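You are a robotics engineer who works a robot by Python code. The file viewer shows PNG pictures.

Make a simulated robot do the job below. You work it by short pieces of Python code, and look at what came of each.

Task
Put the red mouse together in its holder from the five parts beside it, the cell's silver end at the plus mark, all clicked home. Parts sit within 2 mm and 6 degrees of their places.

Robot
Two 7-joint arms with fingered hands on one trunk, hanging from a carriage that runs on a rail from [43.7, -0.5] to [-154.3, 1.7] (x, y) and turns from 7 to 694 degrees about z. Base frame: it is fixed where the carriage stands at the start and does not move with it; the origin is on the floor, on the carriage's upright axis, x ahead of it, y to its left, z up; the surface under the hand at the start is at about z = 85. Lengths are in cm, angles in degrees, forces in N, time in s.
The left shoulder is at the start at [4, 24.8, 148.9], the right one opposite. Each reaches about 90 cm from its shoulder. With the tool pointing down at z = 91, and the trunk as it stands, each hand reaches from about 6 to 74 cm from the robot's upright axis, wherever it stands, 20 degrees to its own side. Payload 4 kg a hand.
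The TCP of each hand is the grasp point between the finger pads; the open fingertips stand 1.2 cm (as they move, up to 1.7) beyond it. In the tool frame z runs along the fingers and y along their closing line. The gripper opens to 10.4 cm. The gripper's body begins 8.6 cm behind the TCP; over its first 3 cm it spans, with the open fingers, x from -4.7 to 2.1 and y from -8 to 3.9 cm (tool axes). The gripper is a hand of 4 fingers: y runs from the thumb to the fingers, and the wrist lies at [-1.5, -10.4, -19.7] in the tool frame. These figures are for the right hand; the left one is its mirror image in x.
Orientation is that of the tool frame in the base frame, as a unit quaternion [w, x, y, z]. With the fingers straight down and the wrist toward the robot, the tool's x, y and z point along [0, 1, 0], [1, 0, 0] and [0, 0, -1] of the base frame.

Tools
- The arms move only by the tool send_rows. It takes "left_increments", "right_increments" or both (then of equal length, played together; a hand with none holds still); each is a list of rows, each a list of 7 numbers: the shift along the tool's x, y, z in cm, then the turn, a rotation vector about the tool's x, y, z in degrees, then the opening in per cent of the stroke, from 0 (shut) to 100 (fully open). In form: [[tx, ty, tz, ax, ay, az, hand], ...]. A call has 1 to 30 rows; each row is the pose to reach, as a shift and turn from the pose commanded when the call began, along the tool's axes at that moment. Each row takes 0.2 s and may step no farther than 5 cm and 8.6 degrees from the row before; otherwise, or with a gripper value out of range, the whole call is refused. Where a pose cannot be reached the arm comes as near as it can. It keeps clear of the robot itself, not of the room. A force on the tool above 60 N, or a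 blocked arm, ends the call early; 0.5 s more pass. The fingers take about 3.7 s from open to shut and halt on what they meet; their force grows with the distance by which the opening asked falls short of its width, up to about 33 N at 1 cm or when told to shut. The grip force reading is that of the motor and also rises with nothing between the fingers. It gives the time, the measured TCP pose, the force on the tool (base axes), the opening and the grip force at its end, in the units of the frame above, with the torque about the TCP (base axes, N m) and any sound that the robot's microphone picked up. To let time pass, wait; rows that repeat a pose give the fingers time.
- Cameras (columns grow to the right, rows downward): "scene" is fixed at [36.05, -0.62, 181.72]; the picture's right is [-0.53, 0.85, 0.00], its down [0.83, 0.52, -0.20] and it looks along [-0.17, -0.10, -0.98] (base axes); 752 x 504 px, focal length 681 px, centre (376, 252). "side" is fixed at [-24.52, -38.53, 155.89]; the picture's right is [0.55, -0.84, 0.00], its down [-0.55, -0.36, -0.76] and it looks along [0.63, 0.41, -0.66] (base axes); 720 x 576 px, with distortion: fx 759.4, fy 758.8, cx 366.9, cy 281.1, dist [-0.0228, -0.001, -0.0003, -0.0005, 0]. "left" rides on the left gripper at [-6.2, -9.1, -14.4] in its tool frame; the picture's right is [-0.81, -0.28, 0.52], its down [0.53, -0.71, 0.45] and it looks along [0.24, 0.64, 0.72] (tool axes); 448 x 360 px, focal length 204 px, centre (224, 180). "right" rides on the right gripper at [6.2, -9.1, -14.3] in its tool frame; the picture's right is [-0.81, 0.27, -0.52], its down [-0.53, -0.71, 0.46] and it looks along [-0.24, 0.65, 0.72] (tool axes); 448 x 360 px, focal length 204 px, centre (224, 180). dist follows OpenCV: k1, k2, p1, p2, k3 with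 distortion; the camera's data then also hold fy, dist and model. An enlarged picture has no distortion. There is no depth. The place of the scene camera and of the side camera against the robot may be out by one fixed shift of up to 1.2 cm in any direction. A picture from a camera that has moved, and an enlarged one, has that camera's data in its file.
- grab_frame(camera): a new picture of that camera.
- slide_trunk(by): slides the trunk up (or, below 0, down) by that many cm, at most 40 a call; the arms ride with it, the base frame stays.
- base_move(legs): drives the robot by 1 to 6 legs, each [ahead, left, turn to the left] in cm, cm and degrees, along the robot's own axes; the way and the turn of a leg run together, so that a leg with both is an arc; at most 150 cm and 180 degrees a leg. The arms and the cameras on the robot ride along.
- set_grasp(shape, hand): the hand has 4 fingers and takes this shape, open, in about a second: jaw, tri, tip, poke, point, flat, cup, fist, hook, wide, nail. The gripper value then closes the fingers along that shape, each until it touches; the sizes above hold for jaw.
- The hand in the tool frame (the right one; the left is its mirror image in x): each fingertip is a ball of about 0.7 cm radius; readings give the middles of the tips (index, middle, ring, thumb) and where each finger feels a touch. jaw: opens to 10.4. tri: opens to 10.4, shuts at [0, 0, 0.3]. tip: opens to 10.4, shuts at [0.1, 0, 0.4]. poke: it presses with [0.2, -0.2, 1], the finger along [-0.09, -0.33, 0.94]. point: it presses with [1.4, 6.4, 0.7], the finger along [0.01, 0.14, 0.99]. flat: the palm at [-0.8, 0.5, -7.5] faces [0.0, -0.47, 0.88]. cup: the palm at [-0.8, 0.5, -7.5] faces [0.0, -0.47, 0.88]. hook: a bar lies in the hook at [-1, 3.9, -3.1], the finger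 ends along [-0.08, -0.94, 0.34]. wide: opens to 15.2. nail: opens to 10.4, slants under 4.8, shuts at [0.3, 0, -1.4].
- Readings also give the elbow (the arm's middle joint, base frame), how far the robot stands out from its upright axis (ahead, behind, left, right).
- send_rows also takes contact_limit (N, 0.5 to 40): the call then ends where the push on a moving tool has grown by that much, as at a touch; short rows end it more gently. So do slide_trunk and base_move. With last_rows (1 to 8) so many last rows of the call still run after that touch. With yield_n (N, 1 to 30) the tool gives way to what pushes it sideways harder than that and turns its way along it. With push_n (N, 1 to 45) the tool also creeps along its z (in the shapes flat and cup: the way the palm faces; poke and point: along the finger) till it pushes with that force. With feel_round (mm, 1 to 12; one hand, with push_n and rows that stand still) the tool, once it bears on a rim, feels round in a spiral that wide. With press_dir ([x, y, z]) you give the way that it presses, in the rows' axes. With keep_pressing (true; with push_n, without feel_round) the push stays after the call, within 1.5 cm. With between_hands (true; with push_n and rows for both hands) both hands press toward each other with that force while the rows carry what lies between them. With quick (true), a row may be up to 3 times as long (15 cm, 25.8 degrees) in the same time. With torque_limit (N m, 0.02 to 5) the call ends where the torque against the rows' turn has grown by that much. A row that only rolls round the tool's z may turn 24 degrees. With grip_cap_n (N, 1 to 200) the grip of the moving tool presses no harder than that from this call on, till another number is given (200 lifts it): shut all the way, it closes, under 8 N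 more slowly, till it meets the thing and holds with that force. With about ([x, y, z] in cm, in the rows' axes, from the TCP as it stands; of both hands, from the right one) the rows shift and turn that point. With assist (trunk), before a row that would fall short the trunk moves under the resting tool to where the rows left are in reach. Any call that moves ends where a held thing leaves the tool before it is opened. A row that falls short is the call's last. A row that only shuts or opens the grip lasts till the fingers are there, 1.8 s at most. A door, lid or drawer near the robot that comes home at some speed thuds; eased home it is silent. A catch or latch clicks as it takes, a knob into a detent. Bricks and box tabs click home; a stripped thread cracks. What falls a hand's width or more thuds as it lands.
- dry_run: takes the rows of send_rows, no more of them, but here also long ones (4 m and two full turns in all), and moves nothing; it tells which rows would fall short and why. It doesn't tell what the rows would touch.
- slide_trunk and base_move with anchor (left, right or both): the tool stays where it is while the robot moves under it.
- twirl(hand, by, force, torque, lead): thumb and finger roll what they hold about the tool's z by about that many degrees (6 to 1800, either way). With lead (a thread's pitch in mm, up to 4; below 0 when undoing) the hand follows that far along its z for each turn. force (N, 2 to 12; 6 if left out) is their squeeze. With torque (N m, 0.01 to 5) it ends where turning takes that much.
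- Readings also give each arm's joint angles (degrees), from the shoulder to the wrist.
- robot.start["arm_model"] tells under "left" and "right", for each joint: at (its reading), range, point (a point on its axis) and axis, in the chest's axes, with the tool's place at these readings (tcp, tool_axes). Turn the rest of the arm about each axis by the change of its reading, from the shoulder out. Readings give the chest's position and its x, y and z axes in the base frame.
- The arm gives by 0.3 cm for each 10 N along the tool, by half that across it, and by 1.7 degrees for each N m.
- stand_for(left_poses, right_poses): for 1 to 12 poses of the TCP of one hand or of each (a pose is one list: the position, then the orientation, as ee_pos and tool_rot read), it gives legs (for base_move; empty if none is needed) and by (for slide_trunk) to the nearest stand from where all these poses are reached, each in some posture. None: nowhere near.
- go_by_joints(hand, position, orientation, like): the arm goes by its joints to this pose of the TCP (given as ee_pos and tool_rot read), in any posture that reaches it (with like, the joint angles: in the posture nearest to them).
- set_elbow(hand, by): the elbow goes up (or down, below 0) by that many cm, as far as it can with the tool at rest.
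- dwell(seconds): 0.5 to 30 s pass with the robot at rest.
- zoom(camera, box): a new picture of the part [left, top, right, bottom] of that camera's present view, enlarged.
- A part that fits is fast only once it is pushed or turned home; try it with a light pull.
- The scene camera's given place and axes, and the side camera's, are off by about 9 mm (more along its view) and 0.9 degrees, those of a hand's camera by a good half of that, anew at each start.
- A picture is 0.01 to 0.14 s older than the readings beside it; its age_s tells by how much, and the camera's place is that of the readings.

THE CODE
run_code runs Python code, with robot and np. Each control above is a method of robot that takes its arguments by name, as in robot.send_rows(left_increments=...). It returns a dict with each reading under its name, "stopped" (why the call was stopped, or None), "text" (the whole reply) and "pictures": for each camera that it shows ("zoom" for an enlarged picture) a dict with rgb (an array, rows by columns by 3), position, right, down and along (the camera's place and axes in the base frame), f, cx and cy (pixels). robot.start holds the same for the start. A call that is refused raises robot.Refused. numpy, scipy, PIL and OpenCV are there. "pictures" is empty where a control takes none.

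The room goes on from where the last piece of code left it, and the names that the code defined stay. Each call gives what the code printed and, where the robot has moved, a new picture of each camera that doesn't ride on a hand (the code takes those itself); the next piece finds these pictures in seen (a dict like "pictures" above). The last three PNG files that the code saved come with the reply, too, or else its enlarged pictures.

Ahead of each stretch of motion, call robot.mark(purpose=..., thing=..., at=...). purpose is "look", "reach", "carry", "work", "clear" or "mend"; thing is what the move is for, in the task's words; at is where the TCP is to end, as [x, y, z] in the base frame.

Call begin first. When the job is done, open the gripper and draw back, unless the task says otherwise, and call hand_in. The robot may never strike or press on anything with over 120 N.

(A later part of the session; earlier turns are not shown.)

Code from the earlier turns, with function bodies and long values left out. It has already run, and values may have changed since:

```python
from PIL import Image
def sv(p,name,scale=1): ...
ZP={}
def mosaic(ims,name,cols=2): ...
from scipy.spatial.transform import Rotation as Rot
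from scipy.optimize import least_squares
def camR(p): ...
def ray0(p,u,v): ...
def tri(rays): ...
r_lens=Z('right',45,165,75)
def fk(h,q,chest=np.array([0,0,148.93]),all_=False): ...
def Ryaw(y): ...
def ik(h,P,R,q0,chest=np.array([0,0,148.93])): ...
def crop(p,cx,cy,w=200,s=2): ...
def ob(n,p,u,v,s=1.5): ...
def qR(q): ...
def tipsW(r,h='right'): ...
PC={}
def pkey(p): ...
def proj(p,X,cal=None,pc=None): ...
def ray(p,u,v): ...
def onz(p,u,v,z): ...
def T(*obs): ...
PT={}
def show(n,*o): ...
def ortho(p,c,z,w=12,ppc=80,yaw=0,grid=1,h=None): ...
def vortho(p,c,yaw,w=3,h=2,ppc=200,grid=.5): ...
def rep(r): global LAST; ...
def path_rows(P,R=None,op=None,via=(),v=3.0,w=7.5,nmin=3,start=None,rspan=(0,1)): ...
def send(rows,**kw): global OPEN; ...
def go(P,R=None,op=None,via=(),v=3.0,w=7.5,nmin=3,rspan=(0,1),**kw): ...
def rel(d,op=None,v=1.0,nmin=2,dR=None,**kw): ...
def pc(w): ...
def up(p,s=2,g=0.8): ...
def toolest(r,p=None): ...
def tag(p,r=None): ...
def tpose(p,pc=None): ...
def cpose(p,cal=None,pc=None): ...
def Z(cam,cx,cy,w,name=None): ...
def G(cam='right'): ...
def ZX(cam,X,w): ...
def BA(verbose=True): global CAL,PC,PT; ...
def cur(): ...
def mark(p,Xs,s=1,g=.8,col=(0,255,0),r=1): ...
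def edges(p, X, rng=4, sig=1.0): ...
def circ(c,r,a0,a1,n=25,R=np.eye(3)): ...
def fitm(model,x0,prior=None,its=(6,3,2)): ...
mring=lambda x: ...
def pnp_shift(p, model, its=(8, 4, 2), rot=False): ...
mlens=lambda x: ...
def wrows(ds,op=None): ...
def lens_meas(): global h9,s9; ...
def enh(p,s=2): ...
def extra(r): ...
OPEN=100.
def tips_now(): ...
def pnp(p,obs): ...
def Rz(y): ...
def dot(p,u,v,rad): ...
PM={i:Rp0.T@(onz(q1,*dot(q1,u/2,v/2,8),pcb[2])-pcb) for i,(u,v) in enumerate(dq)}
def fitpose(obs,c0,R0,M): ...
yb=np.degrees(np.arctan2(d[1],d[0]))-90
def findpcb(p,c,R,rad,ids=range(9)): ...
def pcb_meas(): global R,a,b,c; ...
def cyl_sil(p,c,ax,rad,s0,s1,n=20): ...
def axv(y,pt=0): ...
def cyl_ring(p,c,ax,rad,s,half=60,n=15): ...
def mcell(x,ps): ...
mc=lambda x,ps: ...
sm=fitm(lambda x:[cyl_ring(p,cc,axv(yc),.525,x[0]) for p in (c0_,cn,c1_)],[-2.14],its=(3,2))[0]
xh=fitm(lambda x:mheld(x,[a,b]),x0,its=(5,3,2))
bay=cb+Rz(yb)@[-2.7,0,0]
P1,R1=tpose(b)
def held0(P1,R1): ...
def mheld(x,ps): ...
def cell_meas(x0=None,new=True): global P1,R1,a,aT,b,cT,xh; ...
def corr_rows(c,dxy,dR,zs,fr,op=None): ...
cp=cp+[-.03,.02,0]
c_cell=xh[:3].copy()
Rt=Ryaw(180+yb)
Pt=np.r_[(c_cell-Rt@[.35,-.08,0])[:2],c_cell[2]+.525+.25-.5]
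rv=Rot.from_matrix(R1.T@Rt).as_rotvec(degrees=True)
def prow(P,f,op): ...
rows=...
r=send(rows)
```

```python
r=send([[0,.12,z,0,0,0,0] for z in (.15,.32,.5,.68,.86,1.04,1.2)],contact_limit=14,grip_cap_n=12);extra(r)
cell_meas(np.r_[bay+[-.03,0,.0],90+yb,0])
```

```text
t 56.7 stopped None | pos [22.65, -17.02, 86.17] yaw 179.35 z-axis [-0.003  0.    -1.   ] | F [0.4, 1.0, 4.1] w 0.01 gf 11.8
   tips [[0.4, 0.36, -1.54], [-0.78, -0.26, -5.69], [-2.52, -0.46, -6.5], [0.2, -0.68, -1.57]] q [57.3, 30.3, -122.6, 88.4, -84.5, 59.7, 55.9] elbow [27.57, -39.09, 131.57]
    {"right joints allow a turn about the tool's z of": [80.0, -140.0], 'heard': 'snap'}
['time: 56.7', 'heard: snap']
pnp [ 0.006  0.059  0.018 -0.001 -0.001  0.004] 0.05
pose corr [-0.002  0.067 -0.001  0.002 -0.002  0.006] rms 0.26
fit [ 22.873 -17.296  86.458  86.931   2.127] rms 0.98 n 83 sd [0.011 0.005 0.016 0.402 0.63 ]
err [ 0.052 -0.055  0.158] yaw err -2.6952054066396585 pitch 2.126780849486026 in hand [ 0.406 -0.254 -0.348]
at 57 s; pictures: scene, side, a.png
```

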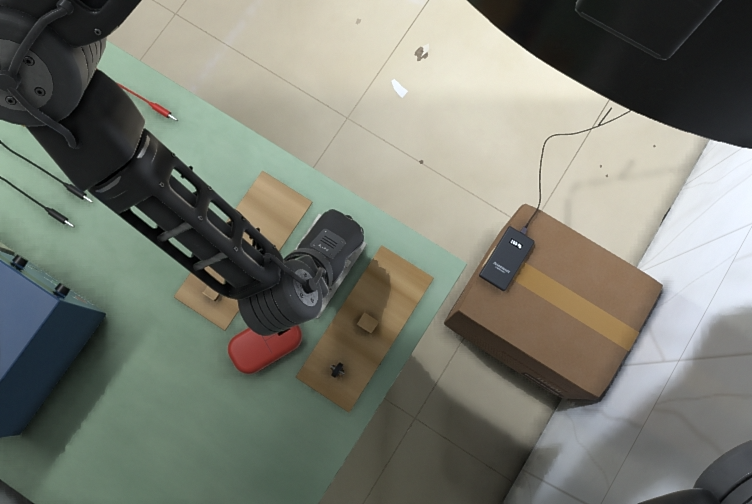

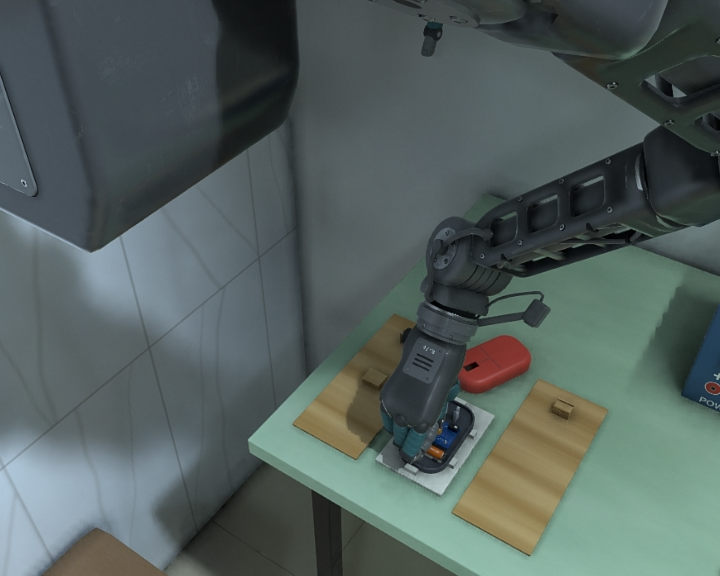

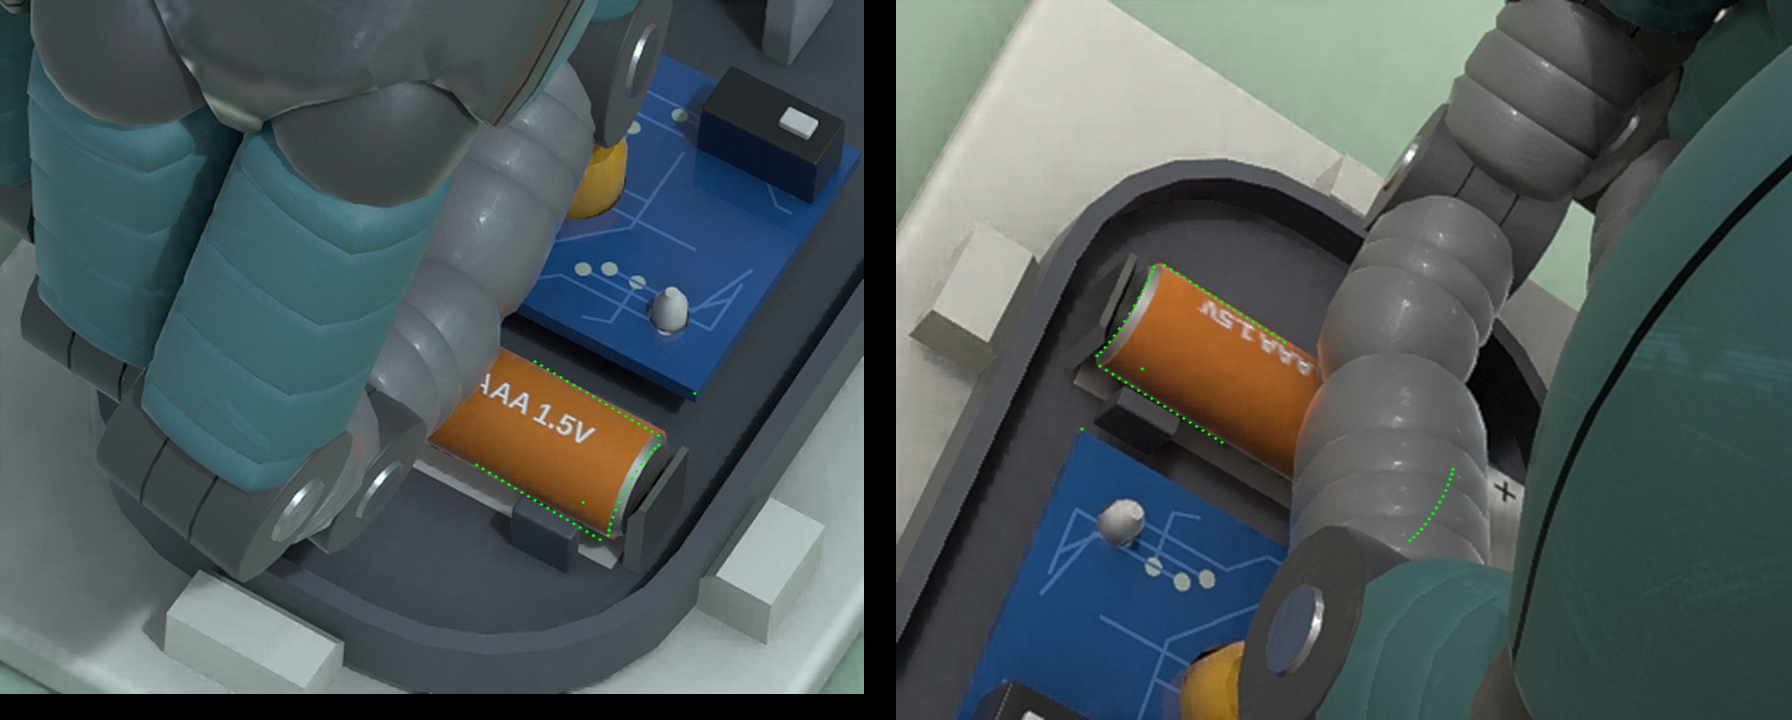

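```python
def mheld(x,ps):
    ax=axv(x[3],x[4]);out=[]
    for p in ps: out+=cyl_sil(p,x[:3],ax,.525,-2.05,-.45)+[cyl_ring(p,x[:3],ax,.525,sm,60)]
    return out
cp=cp+[.015,-.01,0]
cell_meas(np.r_[bay+[0,-.04,.2],90+yb,0],False)
r=send([[0,0,0,0,0,0,0]]*4,push_n=10);extra(r)
cell_meas(np.r_[bay+[0,-.04,.1],90+yb,0])
```

```text
pnp [ 0.017  0.052  0.01  -0.001 -0.001  0.004] 0.04
pose corr [ 0.01   0.059 -0.007  0.002 -0.002  0.006] rms 0.25
fit [ 22.831 -17.345  86.418  89.313   0.021] rms 0.73 n 95 sd [0.006 0.005 0.008 0.221 0.34 ]
err [ 0.01  -0.104  0.118] yaw err -0.3129716046915547 pitch 0.020744820234922808 in hand [ 0.448 -0.201 -0.314]
t 57.6 stopped None | pos [22.65, -16.97, 86.07] yaw 179.51 z-axis [-0.003  0.    -1.   ] | F [-0.3, -0.7, 7.7] w 0.01 gf 12.3
   tips [[0.4, 0.36, -1.54], [-0.9, -0.25, -5.84], [-2.52, -0.46, -6.5], [0.2, -0.68, -1.57]] q [57.1, 30.1, -122.5, 87.9, -84.4, 59.7, 55.7] elbow [27.46, -38.74, 131.91]
    {'left_mean force': [-0.05, 0.08, -0.13], 'right_mean force': [-0.38, -0.27, 6.05], "right joints allow a turn about the tool's z of": [80.0, -140.0]}
['time: 57.6']
pnp [ 0.023  0.022 -0.003 -0.     0.001  0.002] 0.06
pose corr [ 0.019  0.027 -0.018  0.005 -0.002  0.01 ] rms 0.24
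fit [ 22.834 -17.334  86.276  89.049  -0.157] rms 0.67 n 81 sd [0.005 0.005 0.007 0.226 0.334]
err [ 0.013 -0.093 -0.024] yaw err -0.5775036705551031 pitch -0.15719759016294219 in hand [ 0.425 -0.197 -0.322]
at 58 s; pictures: scene, side, a.png
```

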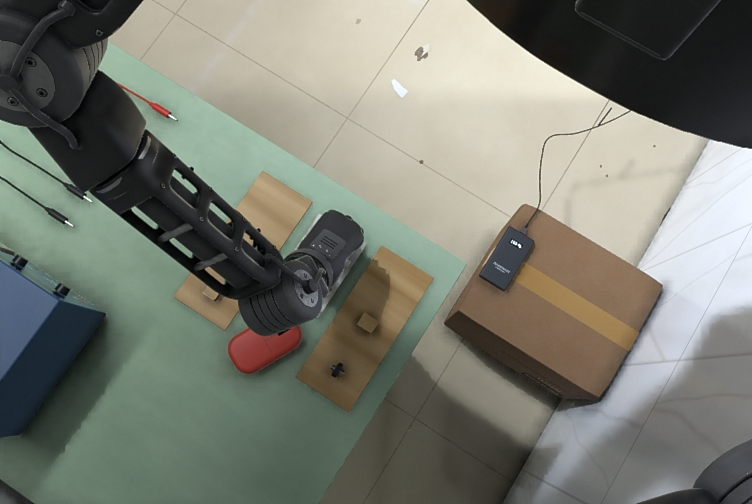

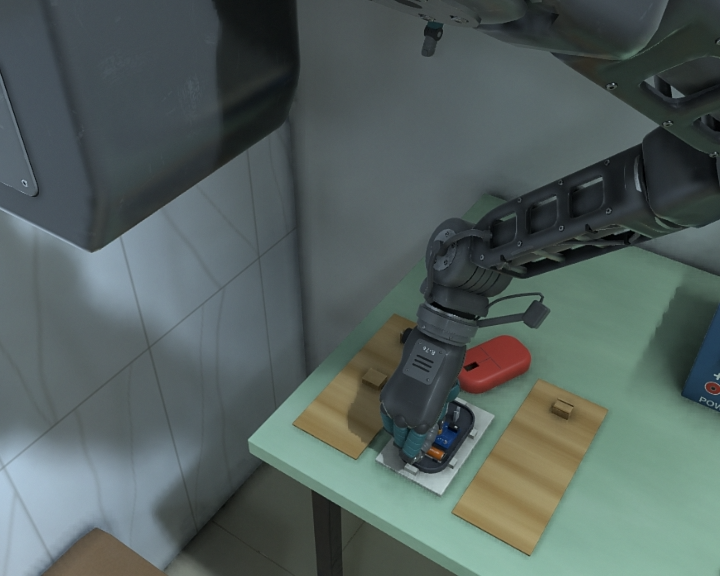

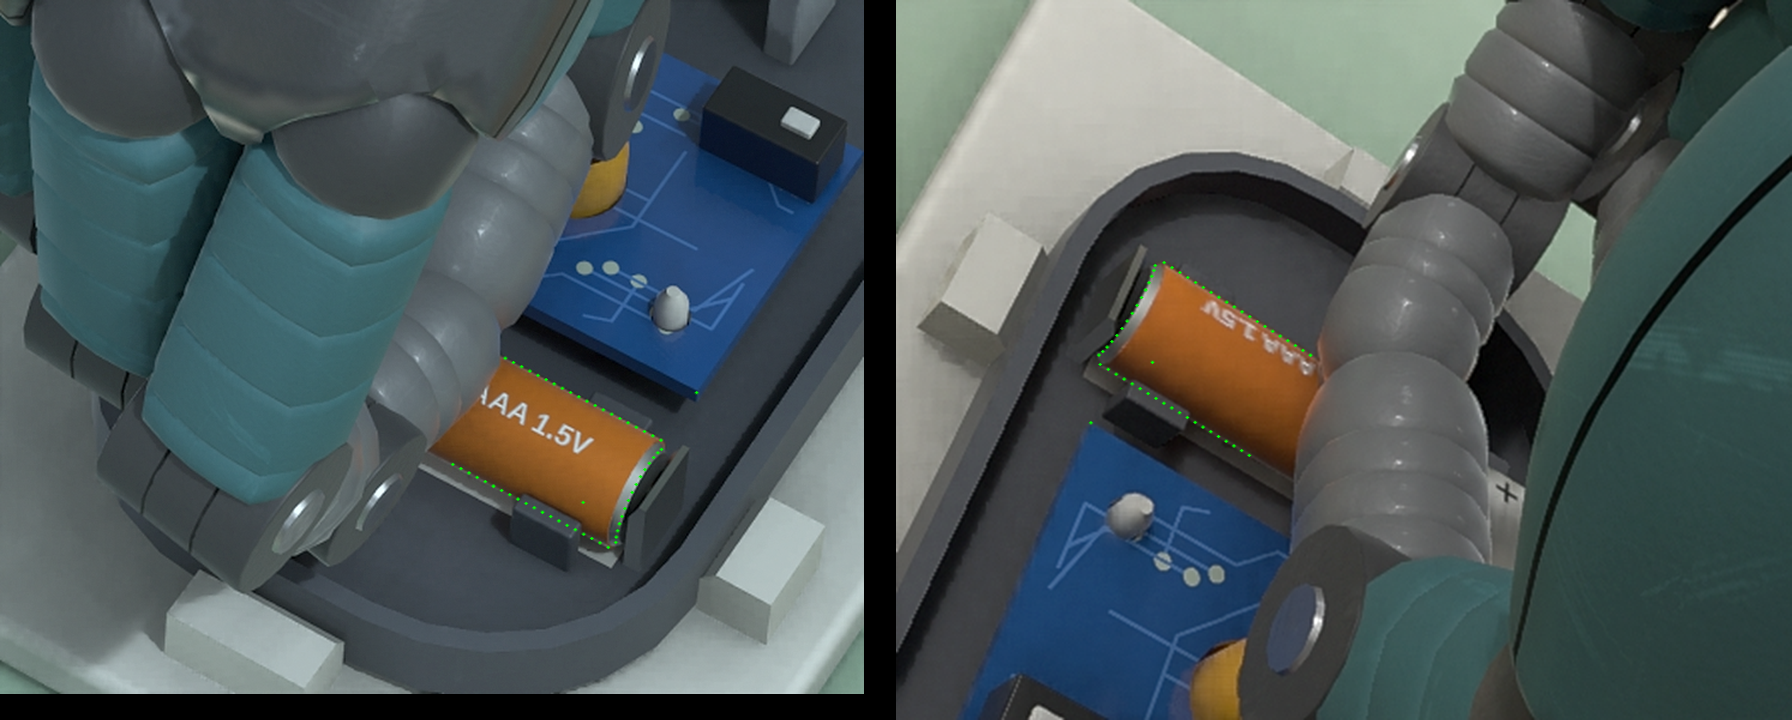

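```python
w0,w1=ZP['wheel']
wc=show('wheel c',(w0,381,831-579),(w1,1109-752,860-579),(r_lens,(1049-896)/2,(1291-720)/2))
show('axleR',(w0,301,781-579),(w1,1195-752,899-579),(r_lens,(1143-896)/2,(1335-720)/2))
d=PT['mLb']-PT['mLc'];yw=np.degrees(np.arctan2(d[1],d[0]));print(yw)
robot.mark(purpose='clear',thing='cell',at=[24,-16,90.5])
P0,R0=cur();r=go([24,-16,90.5],None,pc(1.5),via=[P0+[0,0,3]],v=2)
tgt=np.r_[(wc-Ryaw(180+yw)@[0.06,-0.06,0])[:2],wc[2]+.37+.9]
robot.mark(purpose='reach',thing='scroll wheel',at=[float(tgt[0]),float(tgt[1]),float(wc[2]+.37)])
r=rep(robot.set_grasp(shape='tip',hand='right'));OPEN=100.
rows=path_rows(tgt,180+yw,pc(3.5),via=[tgt+[0,0,6]],nmin=15)
for k,row in enumerate(rows): row[6]=float(max(pc(3.5),100-(k+1)*5.4))
print(robot.dry_run(right_increments=rows)['text'])
r=send(rows)
b=Z('right',226,215,90);P1,R1=tpose(b);print(P1,R1.T@(wc-P1));a=ZX('side',wc,70)
def mwheel(c,y,pt=0):
    ax=axv(y+90,pt);e1=axv(y);R=np.array([e1,np.cross(ax,e1),ax]).T
    return [circ(c+s*ax,r_,0,360,n,R) for s,r_,n in ((1.11,.165,12),(-1.11,.165,12),(-.55,.3,16),(.27,1.1,50),(-.27,1.1,50))]
mosaic([mark(a,mwheel(wc,yw),1.2,.6),mark(b,mwheel(wc,yw),2,.6)],'a.png')
bd3=Z('side',436,436,90);bs3=Z('scene',318,266,100);mosaic([bd3['rgb'],bs3['rgb']],'b.png')
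```

```text
wheel c [36.583 -6.842 86.593] [0.004 0.007 0.009]
axleR [36.611 -7.931 86.558] [0.016 0.006 0.022]
-0.6313918488803105
t 59.1 stopped None | pos [23.85, -16.18, 90.38] yaw 179.51 z-axis [-0.003  0.    -1.   ] | F [-0.6, 0.5, 0.2] w 1.43 gf 0.2
   tips [[0.3, 1.51, -1.34], [-0.87, -0.38, -4.71], [-2.57, -0.66, -5.51], [0.24, -1.55, -1.49]] q [61.8, 32.4, -121.3, 94.5, -83.7, 62.9, 59.0] elbow [28.63, -39.97, 134.09]
    {"right joints allow a turn about the tool's z of": [80.0, -150.0]}
t 60.0 stopped None | pos [24.19, -16.09, 90.29] yaw 179.51 z-axis [-0.003  0.    -1.   ] | F [0.4, -0.2, -0.2] w 9.24 gf 0.0
   tips [[0.04, 5.77, 0.28], [-0.87, -0.38, -4.71], [-2.57, -0.66, -5.51], [0.1, -5.9, 0.18]] q [61.8, 32.4, -121.3, 94.3, -83.6, 63.0, 58.8] elbow [28.63, -39.97, 134.09]
every row is in reach
right fingertips at the last pose, as now bent (base frame): [[30.5, -6.6, 87.8], [36.8, -5.7, 92.7], [37.1, -4.1, 93.5], [42.4, -6.7, 87.8]]
t 63.7 stopped None | pos [36.44, -6.59, 87.98] yaw 179.51 z-axis [-0.003  0.    -1.   ] | F [-0.7, 0.1, 0.6] w 3.53 gf 0.0
   tips [[0.0, 2.44, 0.44], [-0.87, -0.38, -4.71], [-2.57, -0.66, -5.51], [-0.02, -2.59, 0.29]] q [57.3, 8.5, -112.4, 55.5, -73.5, 74.7, 44.4] elbow [30.56, -26.54, 130.33]
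    {"right joints allow a turn about the tool's z of": [90.0, -170.0]}
[36.437 -6.624 87.932] [ 0.215 -0.151  1.339]
at 64 s; pictures: scene, side, a.png, b.png
```

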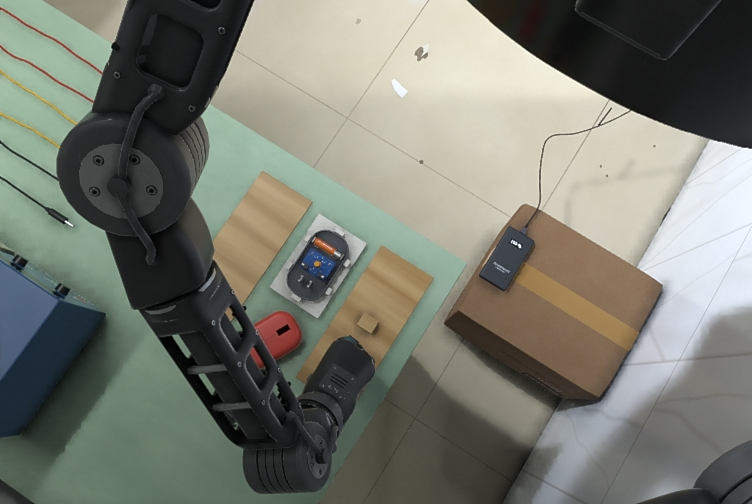

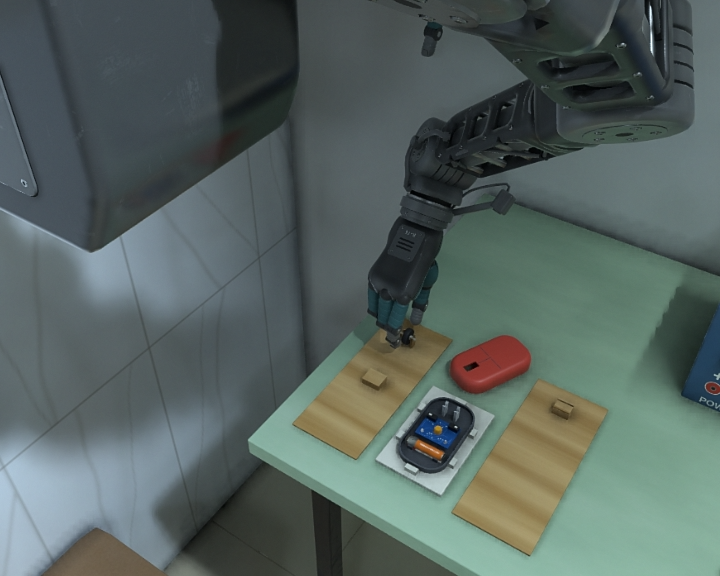

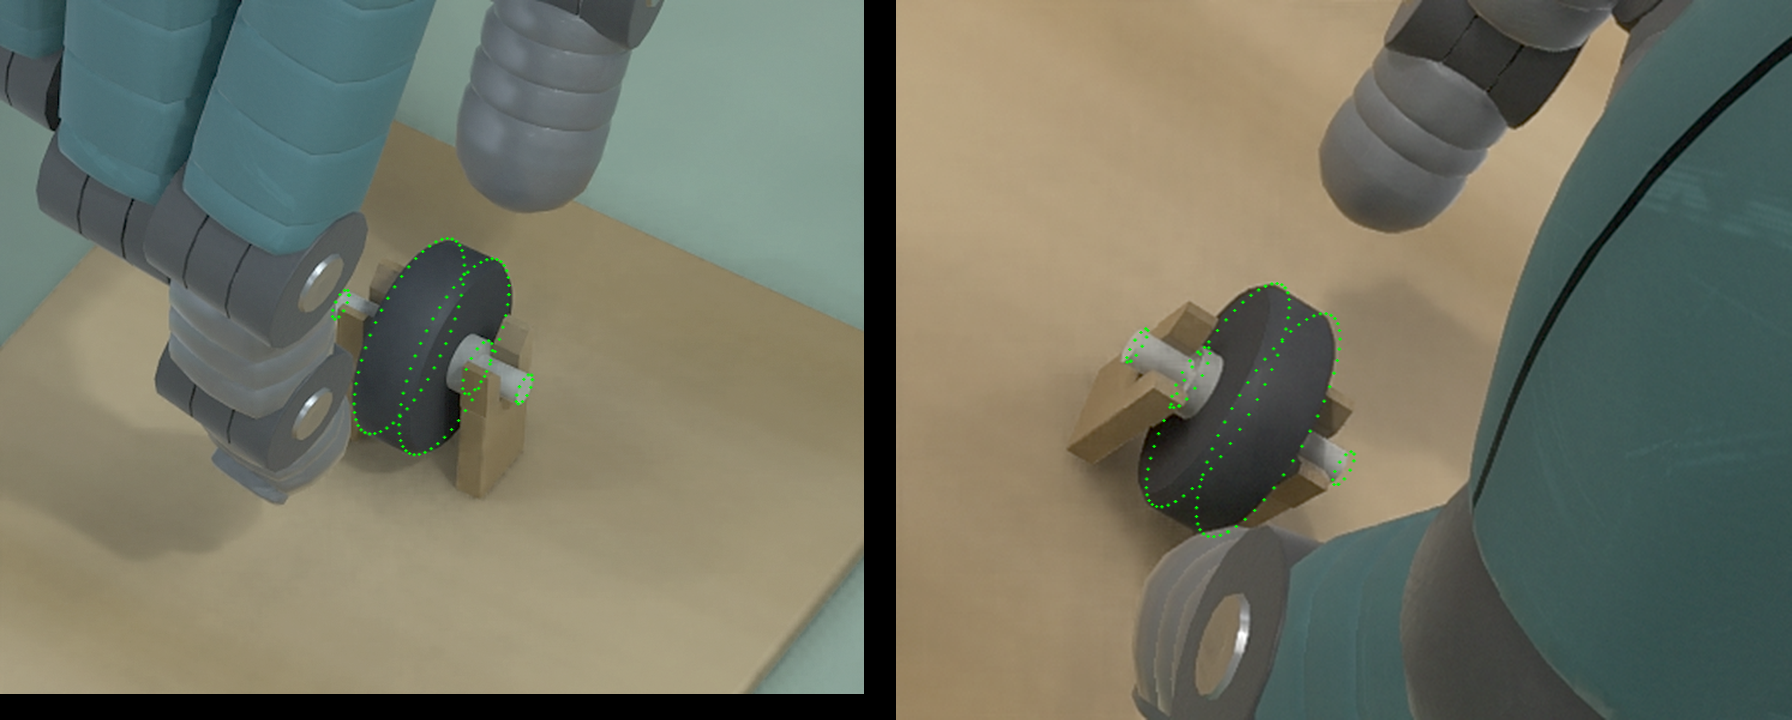

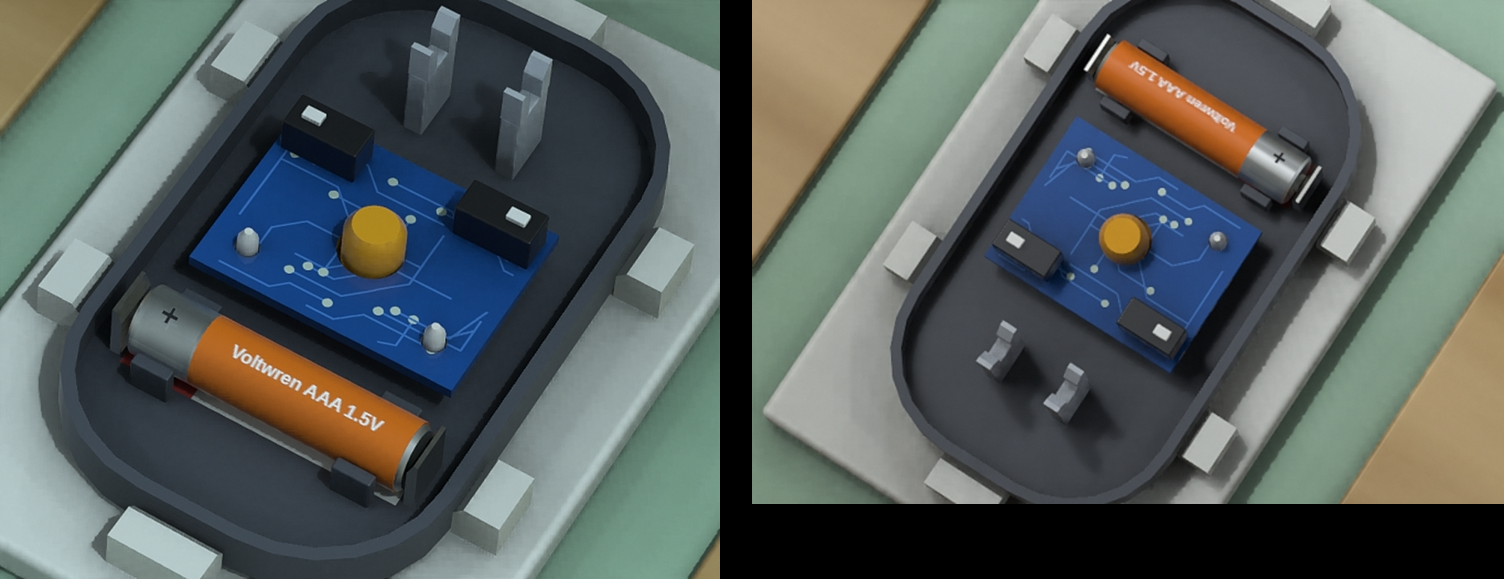

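```python
def wheel_curves(p,c,y,pt=0,far=True):
    ax=axv(y+90,pt);e1=axv(y);R=np.array([e1,np.cross(ax,e1),ax]).T
    out=cyl_sil(p,c,ax,.16,-1.07,-.62,8)
    if far: out+=cyl_sil(p,c,ax,.16,.85,1.07,5)
    return out
def wheel_sil(p,c,y,pt=0,n=72):
    ax=axv(y+90,pt);e1=axv(y);R=np.array([e1,np.cross(ax,e1),ax]).T
    return np.concatenate([circ(c+s*ax,r_,0,360,n+1,R)[:-1] for s,r_ in ((.27,1.1),(-.27,1.1),(.35,1.0),(-.35,1.0))])
def endcap(c,y,pt=0,a0=0,a1=330,n=12):
    ax=axv(y+90,pt);e1=axv(y);R=np.array([e1,np.cross(ax,e1),ax]).T
    return circ(c-1.1*ax,.16,a0,a1,n,R)
def tri_ends(pa,pb,ea,eb):
    m=show('end-',(pa,*ea[0]),(pb,*eb[0]));q=show('end+',(pa,*ea[1]),(pb,*eb[1]));return m,q
pnp(b,[(b,wc-1.1*axv(yw+90),(1133-896)/2,345/2),(b,wc+1.1*axv(yw+90),(1341-896)/2,467/2)])
P1,R1=tpose(b);e=R1.T@(wc-P1)-[.06,-.07,.42];print(e)
r=send([[*map(float,e*t),0,0,0,pc(o)] for t,o in ((.35,3.5),(.75,3.3),(1,3.1))])
b=Z('right',226,215,90);P1,R1=tpose(b);print(P1,R1.T@(wc-P1));a=ZX('side',wc,70)
mosaic([mark(a,mwheel(wc,yw),1.2,.6),mark(b,mwheel(wc,yw),2,.6)],'a.png')
```

```text
pnp [-0.01   0.033 -0.002 -0.004  0.    -0.003] 0.57
[ 0.188 -0.091  0.917]
t 64.8 stopped None | pos [36.61, -6.86, 87.04] yaw 179.51 z-axis [-0.003  0.    -1.   ] | F [0.7, -0.9, 0.0] w 2.94 gf 0.1
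   tips [[0.05, 2.05, 0.39], [-0.87, -0.38, -4.71], [-2.57, -0.66, -5.51], [0.01, -2.17, 0.3]] q [56.1, 7.4, -112.4, 52.6, -73.5, 74.6, 42.9] elbow [30.65, -26.49, 130.04]
    {"right joints allow a turn about the tool's z of": [90.0, -170.0]}
[36.539 -6.798 86.938] [ 0.043 -0.045  0.346]
at 65 s; pictures: scene, side, a.png
```

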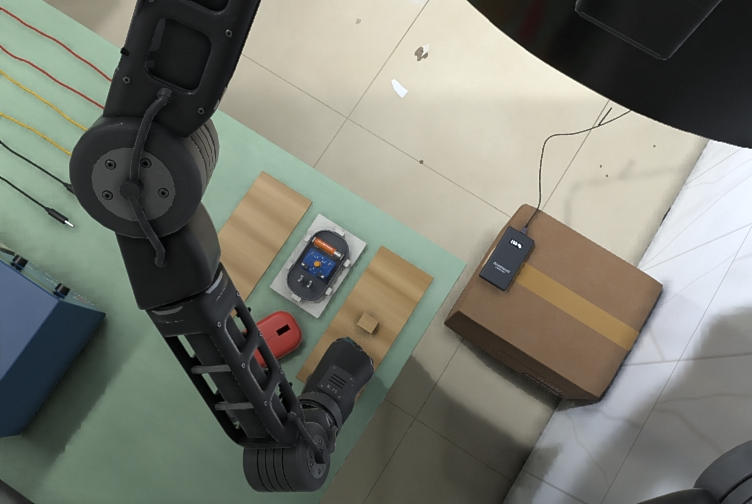

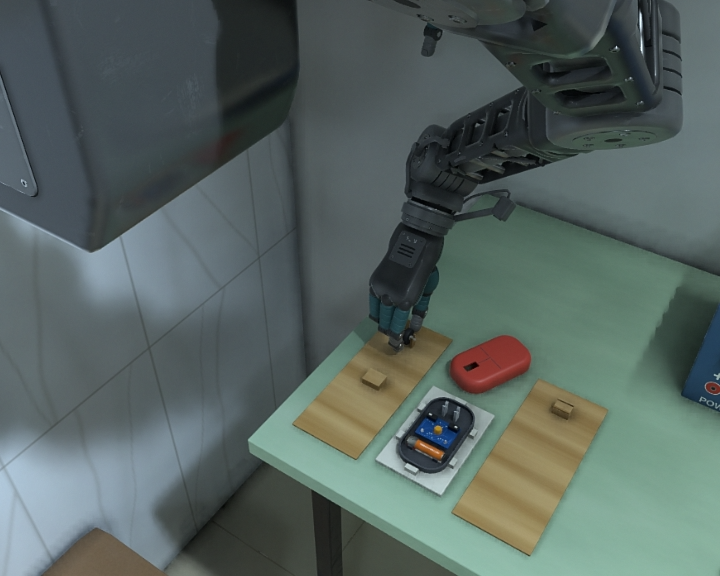

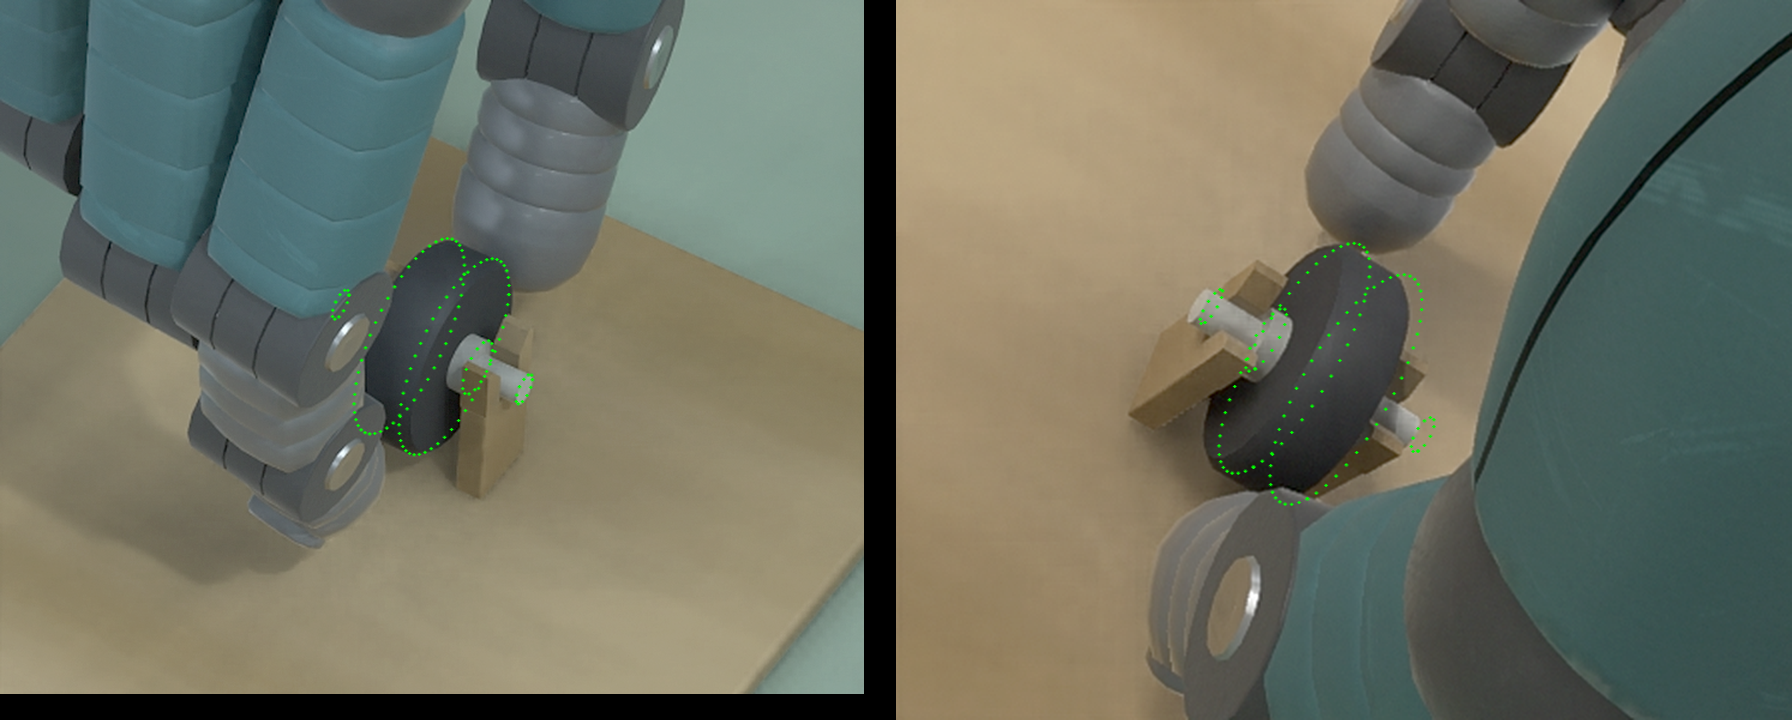

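```python
k=pkey(b);tw=tips_now();P0,R0=cur();tt=(tw-P0)@R0;print(tt, tt[0]-tt[3])
def f(y):
    PC[k]=y;P,R=tpose(b)
    return np.r_[proj(b,wc-1.1*axv(yw+90))-[(1200-896)/2,304/2],proj(b,wc+1.1*axv(yw+90))-[(1409-896)/2,431/2],(proj(a,P+R@[0.0,-2.22,.3])-[527/1.2,220/1.2])/4,y/np.array([.06,.06,.06,.08,.08,.08])]
s=least_squares(f,np.zeros(6));PC[k]=s.x;P1,R1=tpose(b);print(s.x,s.fun,R1.T@(wc-P1))
e=R1.T@(wc-P1)-[.06,-.07,.42];print(e);e=np.clip(e,-.12,.12)*.85
r=send([[*map(float,e),0,0,0,OPEN],[*map(float,e),0,0,0,0],[*map(float,e),0,0,0,0]],grip_cap_n=7);extra(r)
b=Z('right',226,215,90);P1,R1=tpose(b);print(P1,R1.T@(wc-P1));a=ZX('side',wc,70)
mosaic([mark(a,mwheel(wc,yw),1.2,.6),mark(b,mwheel(wc,yw),2,.6)],'a.png')
```

```text
[[ 0.026  2.112  0.289]
 [-0.87  -0.367 -4.818]
 [-2.472 -0.67  -5.621]
 [ 0.026 -2.188  0.179]] [0.    4.3   0.111]
[-0.022  0.104  0.021  0.003  0.003 -0.002] [ 0.054  0.029  0.641  0.202 -0.219 -0.833 -0.375  1.727  0.356  0.037  0.037 -0.028] [ 0.146 -0.069  0.367]
[ 0.086  0.001 -0.053]
t 66.5 stopped None | pos [36.53, -6.85, 87.2] yaw 179.51 z-axis [-0.003  0.    -1.   ] | F [-0.2, -0.4, 0.1] w 1.8 gf 7.1
   tips [[0.08, 1.45, 0.38], [-0.8, -0.4, -5.47], [-2.41, -0.74, -6.22], [0.04, -1.8, 0.3]] q [56.2, 7.6, -112.4, 52.9, -73.5, 74.6, 42.9] elbow [30.34, -26.29, 130.07]
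    {'left_mean force': [0.06, 0.13, -0.13], 'right_mean force': [-0.43, 0.17, 0.02], 'right_touch': [[0.05, 0.88, 0.36], None, None, [0.04, -1.18, 0.3]], "right joints allow a turn about the tool's z of": [90.0, -170.0]}
['time: 66.5']
[36.481 -6.828 87.041] [ 0.013 -0.103  0.449]
at 66 s; pictures: scene, side, a.png
```

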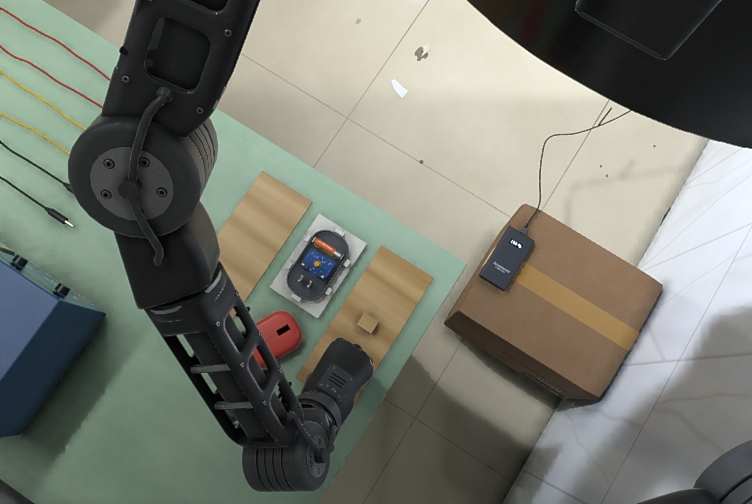

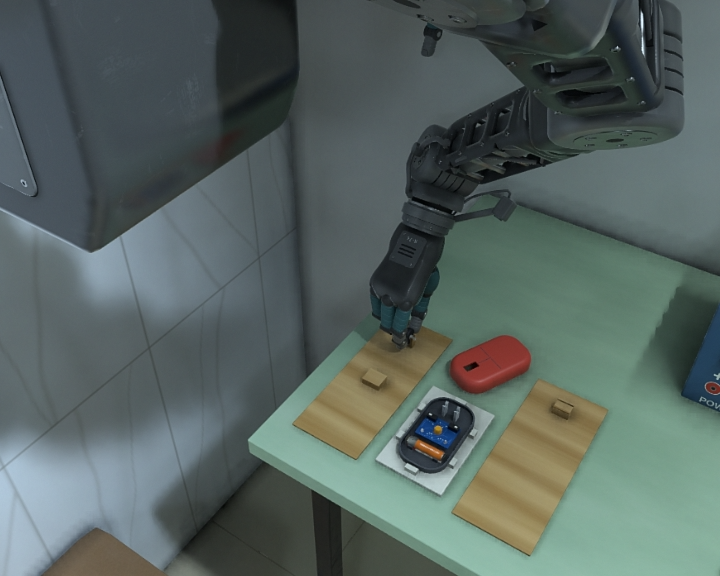

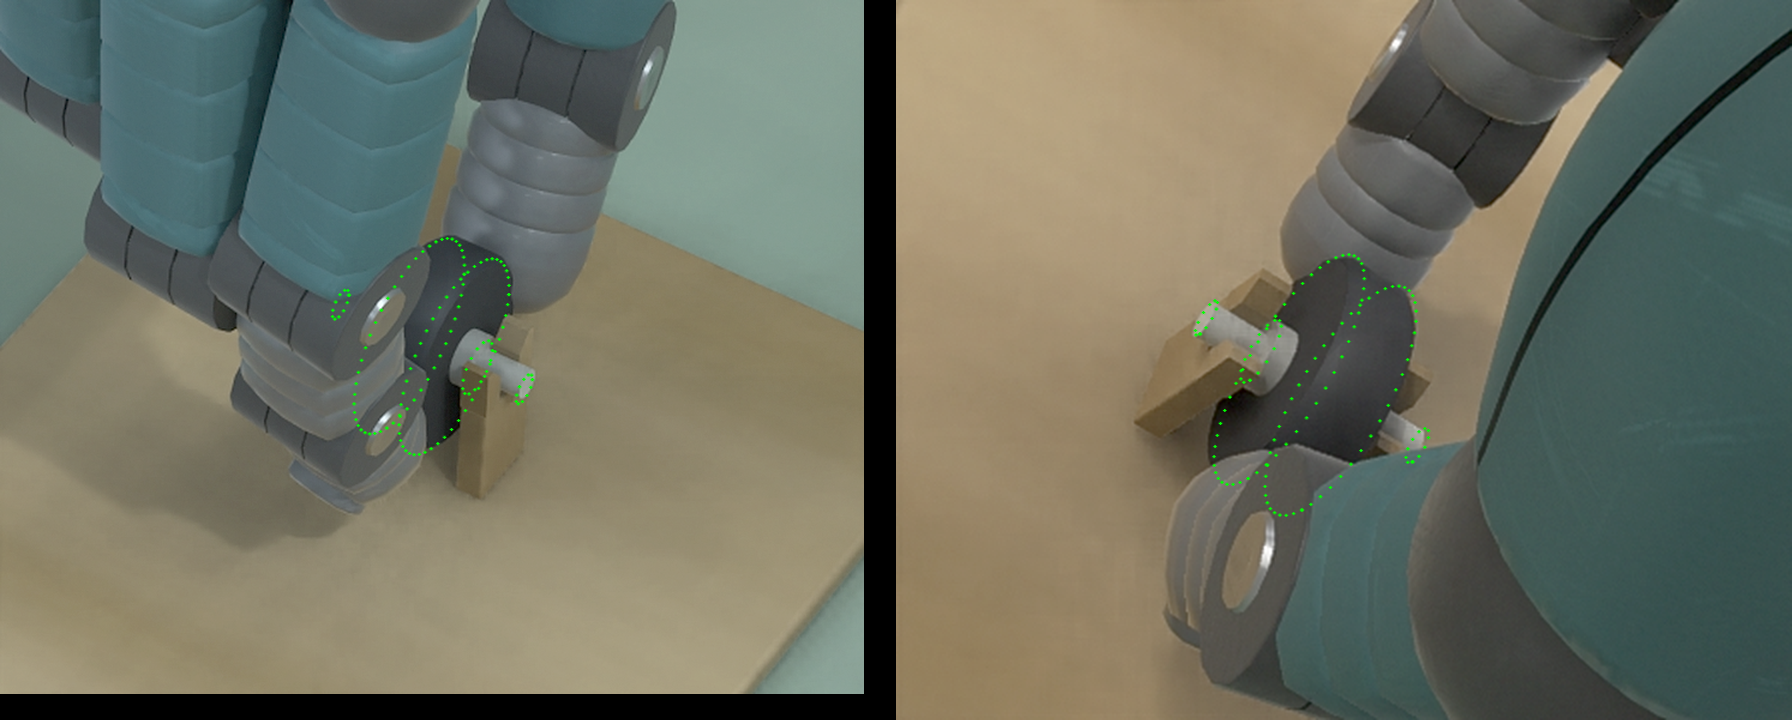

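```python
cp,Rp=fitpose(findpcb(bd3,cp,Rz(yb),9,[0,3,4,6,7,8])+findpcb(bs3,cp,Rz(yb),7,[0,3,4,6,7,8]),cp,Rz(yb),PM);Rp=Rz(-.3)
ft=[show('fork',(bd3,*u),(bs3,v[0]-752,v[1])) for u,v in (((419,47),(1076,367)),((512,92),(1008,324)),((450,11),(1052,409)),((542,55),(984,365)))]
fk_c=np.mean(ft,0);print(fk_c,Rz(yb).T@(fk_c-cp))
fork=cp+Rz(yb)@[3.15,0,0];fork[2]=87.2
P0,R0=cur();wT=np.array([.04,-.13,.42])
Pt=np.r_[fork[:2],88.85]-R0@wT
robot.mark(purpose='carry',thing='scroll wheel, into its forks',at=[float(Pt[0]),float(Pt[1]),87.6])
rows=[[0,0,-.3,0,0,0,0],[0,0,-.9,0,0,0,0]]
r2=path_rows(Pt,None,via=[P0+[0,0,4],Pt+[0,0,3]],v=2,start=(P0+[0,0,1.2],R0))
rows+=[[x[0],x[1],x[2]-1.2,*x[3:]] for x in r2]
r=send(rows);extra(r)
b=Z('right',226,215,90);P1,R1=tpose(b);w_=P1+R1@wT;a=ZX('side',fork+[0,0,.6],70)
mosaic([mark(a,mwheel(w_,yw)+ft,1.2,.6),mark(b,mwheel(w_,yw)+ft,2,.6)],'a.png')
Image.fromarray(ortho(bs3,fork,87.6,3,200,yb,.25)).save('b.png')
```

```text
pose [ 25.53  -17.268  86.368] ypr [-0.12   0.399  0.698] rms 0.76 sd [0.005 0.004 0.011 0.897 0.524 0.216]
fork [ 28.193 -16.506  87.666] [0.017 0.017]
fork [ 28.183 -18.02   87.679] [0.021 0.021]
fork [ 29.099 -16.499  87.551] [0.014 0.014]
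fork [ 29.075 -18.015  87.59 ] [0.005 0.005]
[ 28.638 -17.26   87.621] [3.107 0.028 1.254]
t 69.4 stopped None | pos [28.61, -17.34, 89.26] yaw 179.35 z-axis [-0.003  0.    -1.   ] | F [0.4, -0.4, 0.1] w 1.8 gf 7.3
   tips [[0.08, 1.45, 0.38], [-0.81, -0.36, -5.75], [-2.46, -0.51, -6.5], [0.04, -1.8, 0.3]] q [61.4, 30.6, -118.9, 85.4, -79.8, 66.2, 51.2] elbow [28.97, -38.7, 133.9]
    {'right_touch': [[0.12, 0.88, 0.41], None, None, [0.0, -1.25, 0.23]], "right joints allow a turn about the tool's z of": [90.0, -150.0]}
['time: 69.4']
at 69 s; pictures: scene, side, a.png, b.png
```

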